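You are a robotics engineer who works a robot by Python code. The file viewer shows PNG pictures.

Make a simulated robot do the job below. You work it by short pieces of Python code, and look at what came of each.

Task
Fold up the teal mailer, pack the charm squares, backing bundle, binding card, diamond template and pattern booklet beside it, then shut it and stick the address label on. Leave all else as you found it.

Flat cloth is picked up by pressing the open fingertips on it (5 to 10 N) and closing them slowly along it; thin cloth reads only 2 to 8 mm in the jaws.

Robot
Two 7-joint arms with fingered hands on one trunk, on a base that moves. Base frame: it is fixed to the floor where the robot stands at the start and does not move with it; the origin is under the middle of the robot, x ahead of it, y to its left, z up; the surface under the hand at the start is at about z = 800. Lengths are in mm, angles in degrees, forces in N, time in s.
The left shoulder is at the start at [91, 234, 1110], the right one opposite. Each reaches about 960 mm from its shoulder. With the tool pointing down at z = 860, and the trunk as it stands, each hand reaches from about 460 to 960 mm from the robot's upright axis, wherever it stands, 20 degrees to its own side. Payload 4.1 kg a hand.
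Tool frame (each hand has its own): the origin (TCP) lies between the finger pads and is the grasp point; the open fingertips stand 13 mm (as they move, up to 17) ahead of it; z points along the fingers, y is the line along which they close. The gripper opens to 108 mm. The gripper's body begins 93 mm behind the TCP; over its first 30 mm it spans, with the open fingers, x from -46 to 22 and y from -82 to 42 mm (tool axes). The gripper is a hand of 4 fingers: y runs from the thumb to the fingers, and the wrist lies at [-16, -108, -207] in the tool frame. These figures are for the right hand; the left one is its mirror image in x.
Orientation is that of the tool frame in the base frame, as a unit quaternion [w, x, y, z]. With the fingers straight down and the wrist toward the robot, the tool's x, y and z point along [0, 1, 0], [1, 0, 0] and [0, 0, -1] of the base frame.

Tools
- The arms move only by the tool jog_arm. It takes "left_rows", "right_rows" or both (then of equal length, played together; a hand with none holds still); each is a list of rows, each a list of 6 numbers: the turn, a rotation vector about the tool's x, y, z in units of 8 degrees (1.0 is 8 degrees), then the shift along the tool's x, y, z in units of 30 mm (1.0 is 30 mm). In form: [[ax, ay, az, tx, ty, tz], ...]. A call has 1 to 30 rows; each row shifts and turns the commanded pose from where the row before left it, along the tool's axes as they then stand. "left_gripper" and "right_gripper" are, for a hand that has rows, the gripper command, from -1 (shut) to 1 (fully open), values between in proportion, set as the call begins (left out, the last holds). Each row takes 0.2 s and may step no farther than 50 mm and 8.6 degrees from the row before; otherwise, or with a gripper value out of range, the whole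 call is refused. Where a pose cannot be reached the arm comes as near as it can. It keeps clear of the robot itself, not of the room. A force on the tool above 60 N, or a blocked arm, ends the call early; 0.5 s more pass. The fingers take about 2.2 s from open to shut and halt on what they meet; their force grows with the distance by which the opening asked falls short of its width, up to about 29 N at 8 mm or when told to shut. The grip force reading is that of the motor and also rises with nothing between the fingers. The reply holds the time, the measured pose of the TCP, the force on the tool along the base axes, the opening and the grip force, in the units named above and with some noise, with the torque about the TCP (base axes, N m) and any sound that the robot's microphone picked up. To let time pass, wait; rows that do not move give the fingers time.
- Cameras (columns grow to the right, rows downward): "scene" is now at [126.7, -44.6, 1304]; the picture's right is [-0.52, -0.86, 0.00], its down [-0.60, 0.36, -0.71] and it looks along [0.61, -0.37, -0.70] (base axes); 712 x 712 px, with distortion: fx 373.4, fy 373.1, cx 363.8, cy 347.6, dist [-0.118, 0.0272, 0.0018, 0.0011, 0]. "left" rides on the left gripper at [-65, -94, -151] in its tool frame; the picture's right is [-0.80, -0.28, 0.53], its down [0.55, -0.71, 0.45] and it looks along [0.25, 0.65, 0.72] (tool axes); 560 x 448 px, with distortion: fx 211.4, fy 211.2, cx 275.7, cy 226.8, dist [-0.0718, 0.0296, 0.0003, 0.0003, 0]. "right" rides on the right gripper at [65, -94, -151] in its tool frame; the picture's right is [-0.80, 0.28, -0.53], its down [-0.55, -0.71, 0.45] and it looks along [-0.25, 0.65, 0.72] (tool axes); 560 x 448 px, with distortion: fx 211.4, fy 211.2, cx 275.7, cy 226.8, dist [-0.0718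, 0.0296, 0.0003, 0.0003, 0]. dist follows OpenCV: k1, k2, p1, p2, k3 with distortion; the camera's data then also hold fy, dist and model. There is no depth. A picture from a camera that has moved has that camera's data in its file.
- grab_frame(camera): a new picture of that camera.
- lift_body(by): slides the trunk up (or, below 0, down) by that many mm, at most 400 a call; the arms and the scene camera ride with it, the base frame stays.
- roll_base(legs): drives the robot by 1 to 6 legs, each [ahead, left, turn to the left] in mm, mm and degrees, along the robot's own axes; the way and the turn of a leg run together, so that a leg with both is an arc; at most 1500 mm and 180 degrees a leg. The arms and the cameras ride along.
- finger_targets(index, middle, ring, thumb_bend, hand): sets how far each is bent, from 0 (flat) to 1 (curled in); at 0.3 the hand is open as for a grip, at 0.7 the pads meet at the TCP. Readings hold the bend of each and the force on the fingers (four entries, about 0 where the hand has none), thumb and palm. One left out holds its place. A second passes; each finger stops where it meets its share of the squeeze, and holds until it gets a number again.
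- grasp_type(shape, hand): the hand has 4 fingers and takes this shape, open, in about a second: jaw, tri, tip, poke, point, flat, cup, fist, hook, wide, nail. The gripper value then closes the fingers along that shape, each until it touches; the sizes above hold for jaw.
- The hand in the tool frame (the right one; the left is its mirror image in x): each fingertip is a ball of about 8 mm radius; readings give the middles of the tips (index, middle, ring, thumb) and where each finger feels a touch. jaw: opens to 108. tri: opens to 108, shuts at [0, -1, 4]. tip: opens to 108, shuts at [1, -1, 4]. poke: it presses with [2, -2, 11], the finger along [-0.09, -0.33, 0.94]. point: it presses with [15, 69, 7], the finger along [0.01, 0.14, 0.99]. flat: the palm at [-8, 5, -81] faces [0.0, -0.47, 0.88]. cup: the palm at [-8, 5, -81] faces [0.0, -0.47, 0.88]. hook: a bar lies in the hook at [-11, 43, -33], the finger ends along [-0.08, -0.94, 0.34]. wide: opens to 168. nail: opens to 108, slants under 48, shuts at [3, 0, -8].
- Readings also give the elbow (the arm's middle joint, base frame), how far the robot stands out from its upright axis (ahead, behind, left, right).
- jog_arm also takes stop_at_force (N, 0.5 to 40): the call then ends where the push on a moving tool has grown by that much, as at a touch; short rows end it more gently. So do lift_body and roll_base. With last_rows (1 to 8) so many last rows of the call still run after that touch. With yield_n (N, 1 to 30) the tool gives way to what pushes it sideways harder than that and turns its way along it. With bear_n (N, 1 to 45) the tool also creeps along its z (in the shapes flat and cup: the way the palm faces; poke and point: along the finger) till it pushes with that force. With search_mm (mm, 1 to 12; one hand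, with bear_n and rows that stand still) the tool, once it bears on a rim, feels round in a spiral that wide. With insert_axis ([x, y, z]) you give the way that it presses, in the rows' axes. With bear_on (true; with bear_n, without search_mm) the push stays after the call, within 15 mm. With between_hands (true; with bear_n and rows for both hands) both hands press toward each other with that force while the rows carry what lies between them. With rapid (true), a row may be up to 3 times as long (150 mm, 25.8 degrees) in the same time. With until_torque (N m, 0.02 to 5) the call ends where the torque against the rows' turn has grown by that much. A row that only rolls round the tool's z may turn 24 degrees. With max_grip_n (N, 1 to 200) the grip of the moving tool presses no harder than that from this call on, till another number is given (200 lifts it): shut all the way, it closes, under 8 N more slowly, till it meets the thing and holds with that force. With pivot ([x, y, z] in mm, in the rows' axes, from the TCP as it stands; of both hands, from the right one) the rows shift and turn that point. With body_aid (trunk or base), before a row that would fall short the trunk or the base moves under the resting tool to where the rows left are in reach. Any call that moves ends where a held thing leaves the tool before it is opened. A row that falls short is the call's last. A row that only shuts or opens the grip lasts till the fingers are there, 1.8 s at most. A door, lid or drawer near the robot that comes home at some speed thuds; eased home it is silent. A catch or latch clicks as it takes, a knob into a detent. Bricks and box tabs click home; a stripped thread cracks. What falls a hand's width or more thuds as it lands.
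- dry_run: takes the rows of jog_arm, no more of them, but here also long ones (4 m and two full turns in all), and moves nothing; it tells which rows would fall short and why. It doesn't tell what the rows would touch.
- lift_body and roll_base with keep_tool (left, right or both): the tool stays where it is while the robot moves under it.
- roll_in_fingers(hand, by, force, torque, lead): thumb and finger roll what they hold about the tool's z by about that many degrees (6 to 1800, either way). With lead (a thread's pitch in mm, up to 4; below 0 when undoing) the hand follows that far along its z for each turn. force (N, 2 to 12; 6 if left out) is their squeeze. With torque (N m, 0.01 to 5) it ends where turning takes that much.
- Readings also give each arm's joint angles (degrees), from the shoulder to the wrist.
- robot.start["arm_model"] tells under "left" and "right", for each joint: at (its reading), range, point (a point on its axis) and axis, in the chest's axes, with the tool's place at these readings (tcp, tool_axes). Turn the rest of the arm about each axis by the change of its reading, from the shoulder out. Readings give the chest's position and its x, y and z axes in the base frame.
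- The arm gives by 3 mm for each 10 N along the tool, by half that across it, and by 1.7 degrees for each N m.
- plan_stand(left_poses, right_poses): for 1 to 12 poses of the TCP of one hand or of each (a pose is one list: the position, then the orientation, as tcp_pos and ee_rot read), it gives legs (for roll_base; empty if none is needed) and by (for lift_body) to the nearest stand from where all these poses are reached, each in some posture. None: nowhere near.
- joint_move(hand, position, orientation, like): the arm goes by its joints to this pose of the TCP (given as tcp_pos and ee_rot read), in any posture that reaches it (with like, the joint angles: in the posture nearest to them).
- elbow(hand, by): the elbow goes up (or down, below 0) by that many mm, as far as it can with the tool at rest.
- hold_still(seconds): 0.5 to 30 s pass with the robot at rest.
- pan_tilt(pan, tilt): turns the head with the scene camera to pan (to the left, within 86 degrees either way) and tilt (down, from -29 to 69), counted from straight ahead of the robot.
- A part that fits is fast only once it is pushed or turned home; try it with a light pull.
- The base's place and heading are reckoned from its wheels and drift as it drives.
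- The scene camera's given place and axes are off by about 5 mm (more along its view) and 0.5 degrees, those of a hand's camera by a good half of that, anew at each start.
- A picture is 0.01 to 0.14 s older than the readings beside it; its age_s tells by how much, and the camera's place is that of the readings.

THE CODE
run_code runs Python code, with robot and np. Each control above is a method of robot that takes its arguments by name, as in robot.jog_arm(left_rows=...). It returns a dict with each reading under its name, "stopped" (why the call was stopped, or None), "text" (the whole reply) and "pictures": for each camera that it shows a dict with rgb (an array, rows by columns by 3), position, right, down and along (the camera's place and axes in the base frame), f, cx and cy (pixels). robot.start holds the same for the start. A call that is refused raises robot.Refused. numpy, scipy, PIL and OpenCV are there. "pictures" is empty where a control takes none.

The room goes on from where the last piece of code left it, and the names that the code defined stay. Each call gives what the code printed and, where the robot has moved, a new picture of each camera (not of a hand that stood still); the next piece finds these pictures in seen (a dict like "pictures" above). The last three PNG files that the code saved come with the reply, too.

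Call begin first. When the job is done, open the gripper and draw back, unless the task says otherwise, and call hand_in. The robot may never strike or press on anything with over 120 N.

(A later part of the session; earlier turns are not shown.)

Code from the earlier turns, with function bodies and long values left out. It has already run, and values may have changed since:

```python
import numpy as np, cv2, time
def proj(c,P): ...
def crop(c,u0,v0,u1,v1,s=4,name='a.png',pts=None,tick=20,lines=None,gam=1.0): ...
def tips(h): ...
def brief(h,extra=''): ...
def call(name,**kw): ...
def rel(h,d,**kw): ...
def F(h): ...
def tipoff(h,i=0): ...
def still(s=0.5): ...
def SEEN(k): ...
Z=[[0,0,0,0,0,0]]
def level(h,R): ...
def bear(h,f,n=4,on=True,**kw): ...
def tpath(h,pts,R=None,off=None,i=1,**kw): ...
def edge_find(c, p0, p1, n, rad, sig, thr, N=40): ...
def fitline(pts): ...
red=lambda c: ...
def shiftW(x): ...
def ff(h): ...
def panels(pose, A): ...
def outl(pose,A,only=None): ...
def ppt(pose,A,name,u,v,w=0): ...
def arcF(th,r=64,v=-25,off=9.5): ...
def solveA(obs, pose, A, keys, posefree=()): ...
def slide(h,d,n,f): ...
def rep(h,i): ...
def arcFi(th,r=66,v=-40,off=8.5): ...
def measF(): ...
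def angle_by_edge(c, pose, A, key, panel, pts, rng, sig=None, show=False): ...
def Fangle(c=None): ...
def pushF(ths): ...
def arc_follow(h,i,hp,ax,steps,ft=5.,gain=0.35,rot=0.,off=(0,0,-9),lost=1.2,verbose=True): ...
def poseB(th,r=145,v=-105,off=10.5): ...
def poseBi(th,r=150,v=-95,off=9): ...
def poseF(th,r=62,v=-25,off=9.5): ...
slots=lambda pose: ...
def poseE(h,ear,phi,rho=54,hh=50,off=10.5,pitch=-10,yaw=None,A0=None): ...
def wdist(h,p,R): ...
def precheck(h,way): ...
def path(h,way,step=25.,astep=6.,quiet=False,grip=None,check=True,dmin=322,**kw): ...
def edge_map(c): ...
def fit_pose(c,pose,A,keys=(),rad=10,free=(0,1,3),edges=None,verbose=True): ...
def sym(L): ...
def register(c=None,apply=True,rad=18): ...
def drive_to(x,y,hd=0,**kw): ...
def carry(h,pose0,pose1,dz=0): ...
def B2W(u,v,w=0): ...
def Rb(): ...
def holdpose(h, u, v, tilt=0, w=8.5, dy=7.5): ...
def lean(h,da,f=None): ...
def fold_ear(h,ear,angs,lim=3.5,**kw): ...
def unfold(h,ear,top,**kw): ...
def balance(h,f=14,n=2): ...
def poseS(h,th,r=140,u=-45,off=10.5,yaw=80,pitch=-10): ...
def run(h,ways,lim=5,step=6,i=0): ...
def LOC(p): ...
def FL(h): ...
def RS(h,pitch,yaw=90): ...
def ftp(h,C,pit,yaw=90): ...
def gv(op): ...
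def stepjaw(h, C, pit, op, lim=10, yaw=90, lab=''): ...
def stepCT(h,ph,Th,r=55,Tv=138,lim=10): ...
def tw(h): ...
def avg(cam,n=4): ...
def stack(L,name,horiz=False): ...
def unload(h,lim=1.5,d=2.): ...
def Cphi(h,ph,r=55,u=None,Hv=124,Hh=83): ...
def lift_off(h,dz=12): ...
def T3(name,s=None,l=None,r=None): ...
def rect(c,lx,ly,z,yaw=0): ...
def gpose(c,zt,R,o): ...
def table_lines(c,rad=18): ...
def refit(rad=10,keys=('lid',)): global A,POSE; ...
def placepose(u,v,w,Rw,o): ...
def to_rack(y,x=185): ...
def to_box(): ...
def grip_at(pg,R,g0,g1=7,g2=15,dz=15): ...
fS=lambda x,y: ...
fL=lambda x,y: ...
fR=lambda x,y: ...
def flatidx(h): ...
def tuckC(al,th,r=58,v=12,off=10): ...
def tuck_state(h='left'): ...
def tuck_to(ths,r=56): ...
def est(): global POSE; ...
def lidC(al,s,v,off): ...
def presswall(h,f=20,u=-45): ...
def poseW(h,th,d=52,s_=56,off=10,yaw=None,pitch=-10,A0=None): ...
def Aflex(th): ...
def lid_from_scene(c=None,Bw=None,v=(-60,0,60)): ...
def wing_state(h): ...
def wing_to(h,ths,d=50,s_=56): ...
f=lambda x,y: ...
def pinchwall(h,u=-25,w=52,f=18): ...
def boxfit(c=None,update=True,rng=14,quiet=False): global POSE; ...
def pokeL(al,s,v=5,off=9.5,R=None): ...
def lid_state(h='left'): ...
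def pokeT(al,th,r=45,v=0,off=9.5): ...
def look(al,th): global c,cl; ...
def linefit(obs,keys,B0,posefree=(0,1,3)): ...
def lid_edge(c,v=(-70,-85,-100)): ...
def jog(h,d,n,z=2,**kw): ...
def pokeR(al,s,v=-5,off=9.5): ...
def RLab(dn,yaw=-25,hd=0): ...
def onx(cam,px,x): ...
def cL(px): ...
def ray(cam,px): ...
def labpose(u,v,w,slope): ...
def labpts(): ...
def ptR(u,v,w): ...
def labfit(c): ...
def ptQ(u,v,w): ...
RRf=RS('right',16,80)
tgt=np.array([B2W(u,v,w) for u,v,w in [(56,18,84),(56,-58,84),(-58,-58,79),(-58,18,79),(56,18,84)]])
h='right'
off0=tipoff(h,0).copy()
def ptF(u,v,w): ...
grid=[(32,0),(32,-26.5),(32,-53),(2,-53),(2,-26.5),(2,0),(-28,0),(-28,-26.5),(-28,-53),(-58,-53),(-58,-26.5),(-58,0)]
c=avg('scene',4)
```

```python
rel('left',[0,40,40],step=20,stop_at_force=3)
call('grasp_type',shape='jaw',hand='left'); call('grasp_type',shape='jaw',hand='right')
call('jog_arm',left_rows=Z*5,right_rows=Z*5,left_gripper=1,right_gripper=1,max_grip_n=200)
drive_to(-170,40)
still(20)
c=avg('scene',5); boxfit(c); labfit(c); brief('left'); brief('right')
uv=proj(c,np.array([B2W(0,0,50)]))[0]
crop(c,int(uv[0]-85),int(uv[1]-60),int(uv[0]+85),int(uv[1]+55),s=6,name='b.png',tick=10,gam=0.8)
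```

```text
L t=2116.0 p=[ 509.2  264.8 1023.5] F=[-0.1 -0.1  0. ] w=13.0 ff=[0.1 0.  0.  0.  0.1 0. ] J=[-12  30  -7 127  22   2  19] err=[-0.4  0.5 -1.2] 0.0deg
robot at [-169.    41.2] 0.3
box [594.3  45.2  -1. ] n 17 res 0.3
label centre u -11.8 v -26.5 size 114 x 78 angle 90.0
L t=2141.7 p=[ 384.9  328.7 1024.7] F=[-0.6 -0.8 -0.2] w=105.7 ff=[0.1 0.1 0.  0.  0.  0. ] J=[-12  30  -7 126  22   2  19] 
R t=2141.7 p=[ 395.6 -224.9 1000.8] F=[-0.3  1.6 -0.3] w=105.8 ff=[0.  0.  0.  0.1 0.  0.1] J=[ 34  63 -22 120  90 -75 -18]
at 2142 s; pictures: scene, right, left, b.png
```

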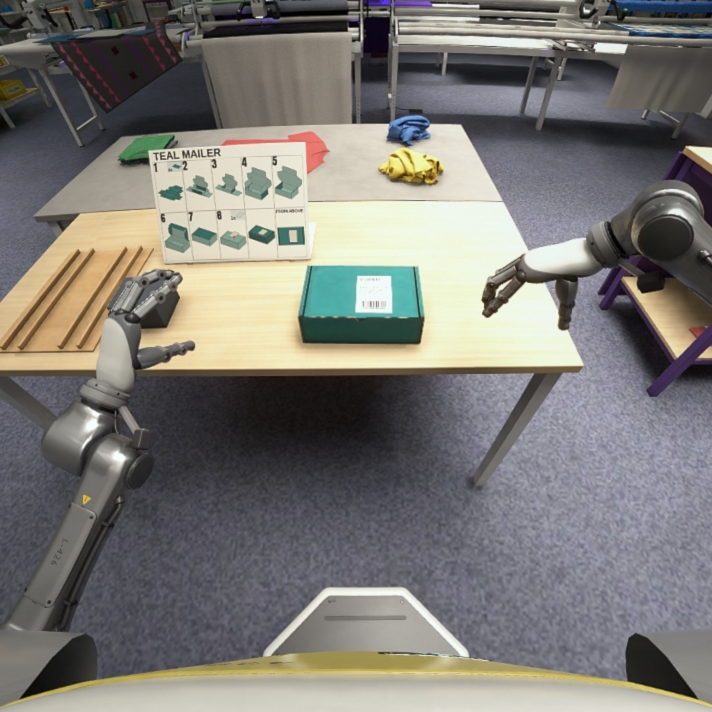

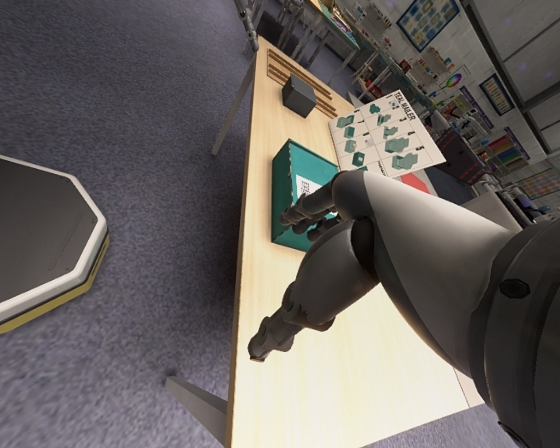

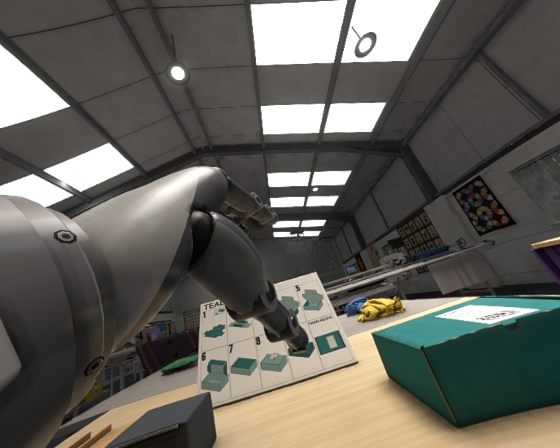

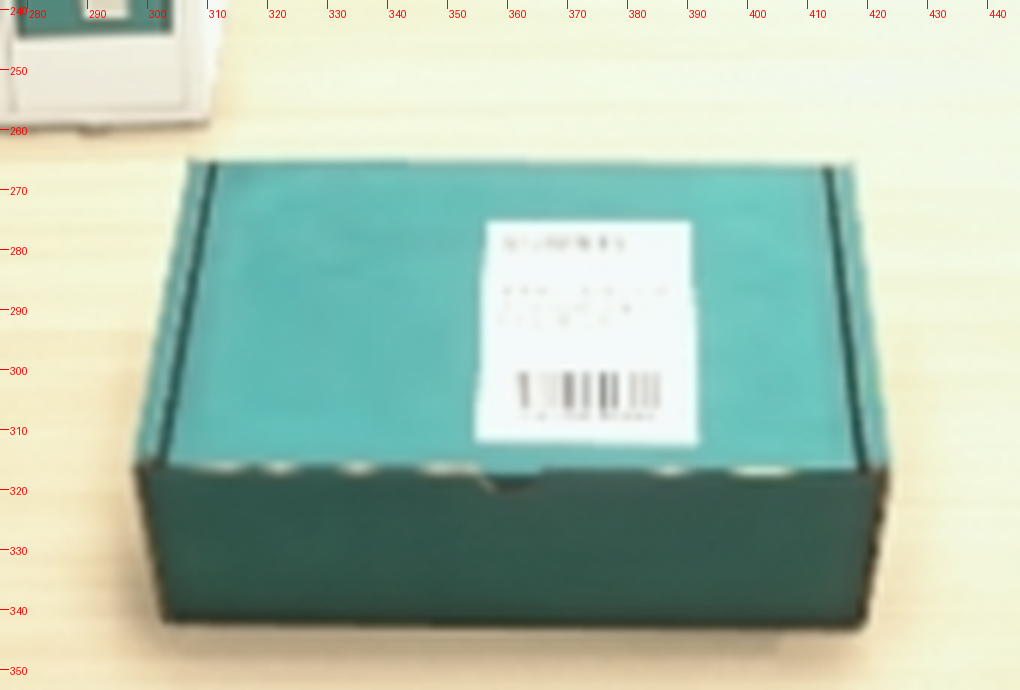

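Request:
hand_in()

```text
Handed in.
```

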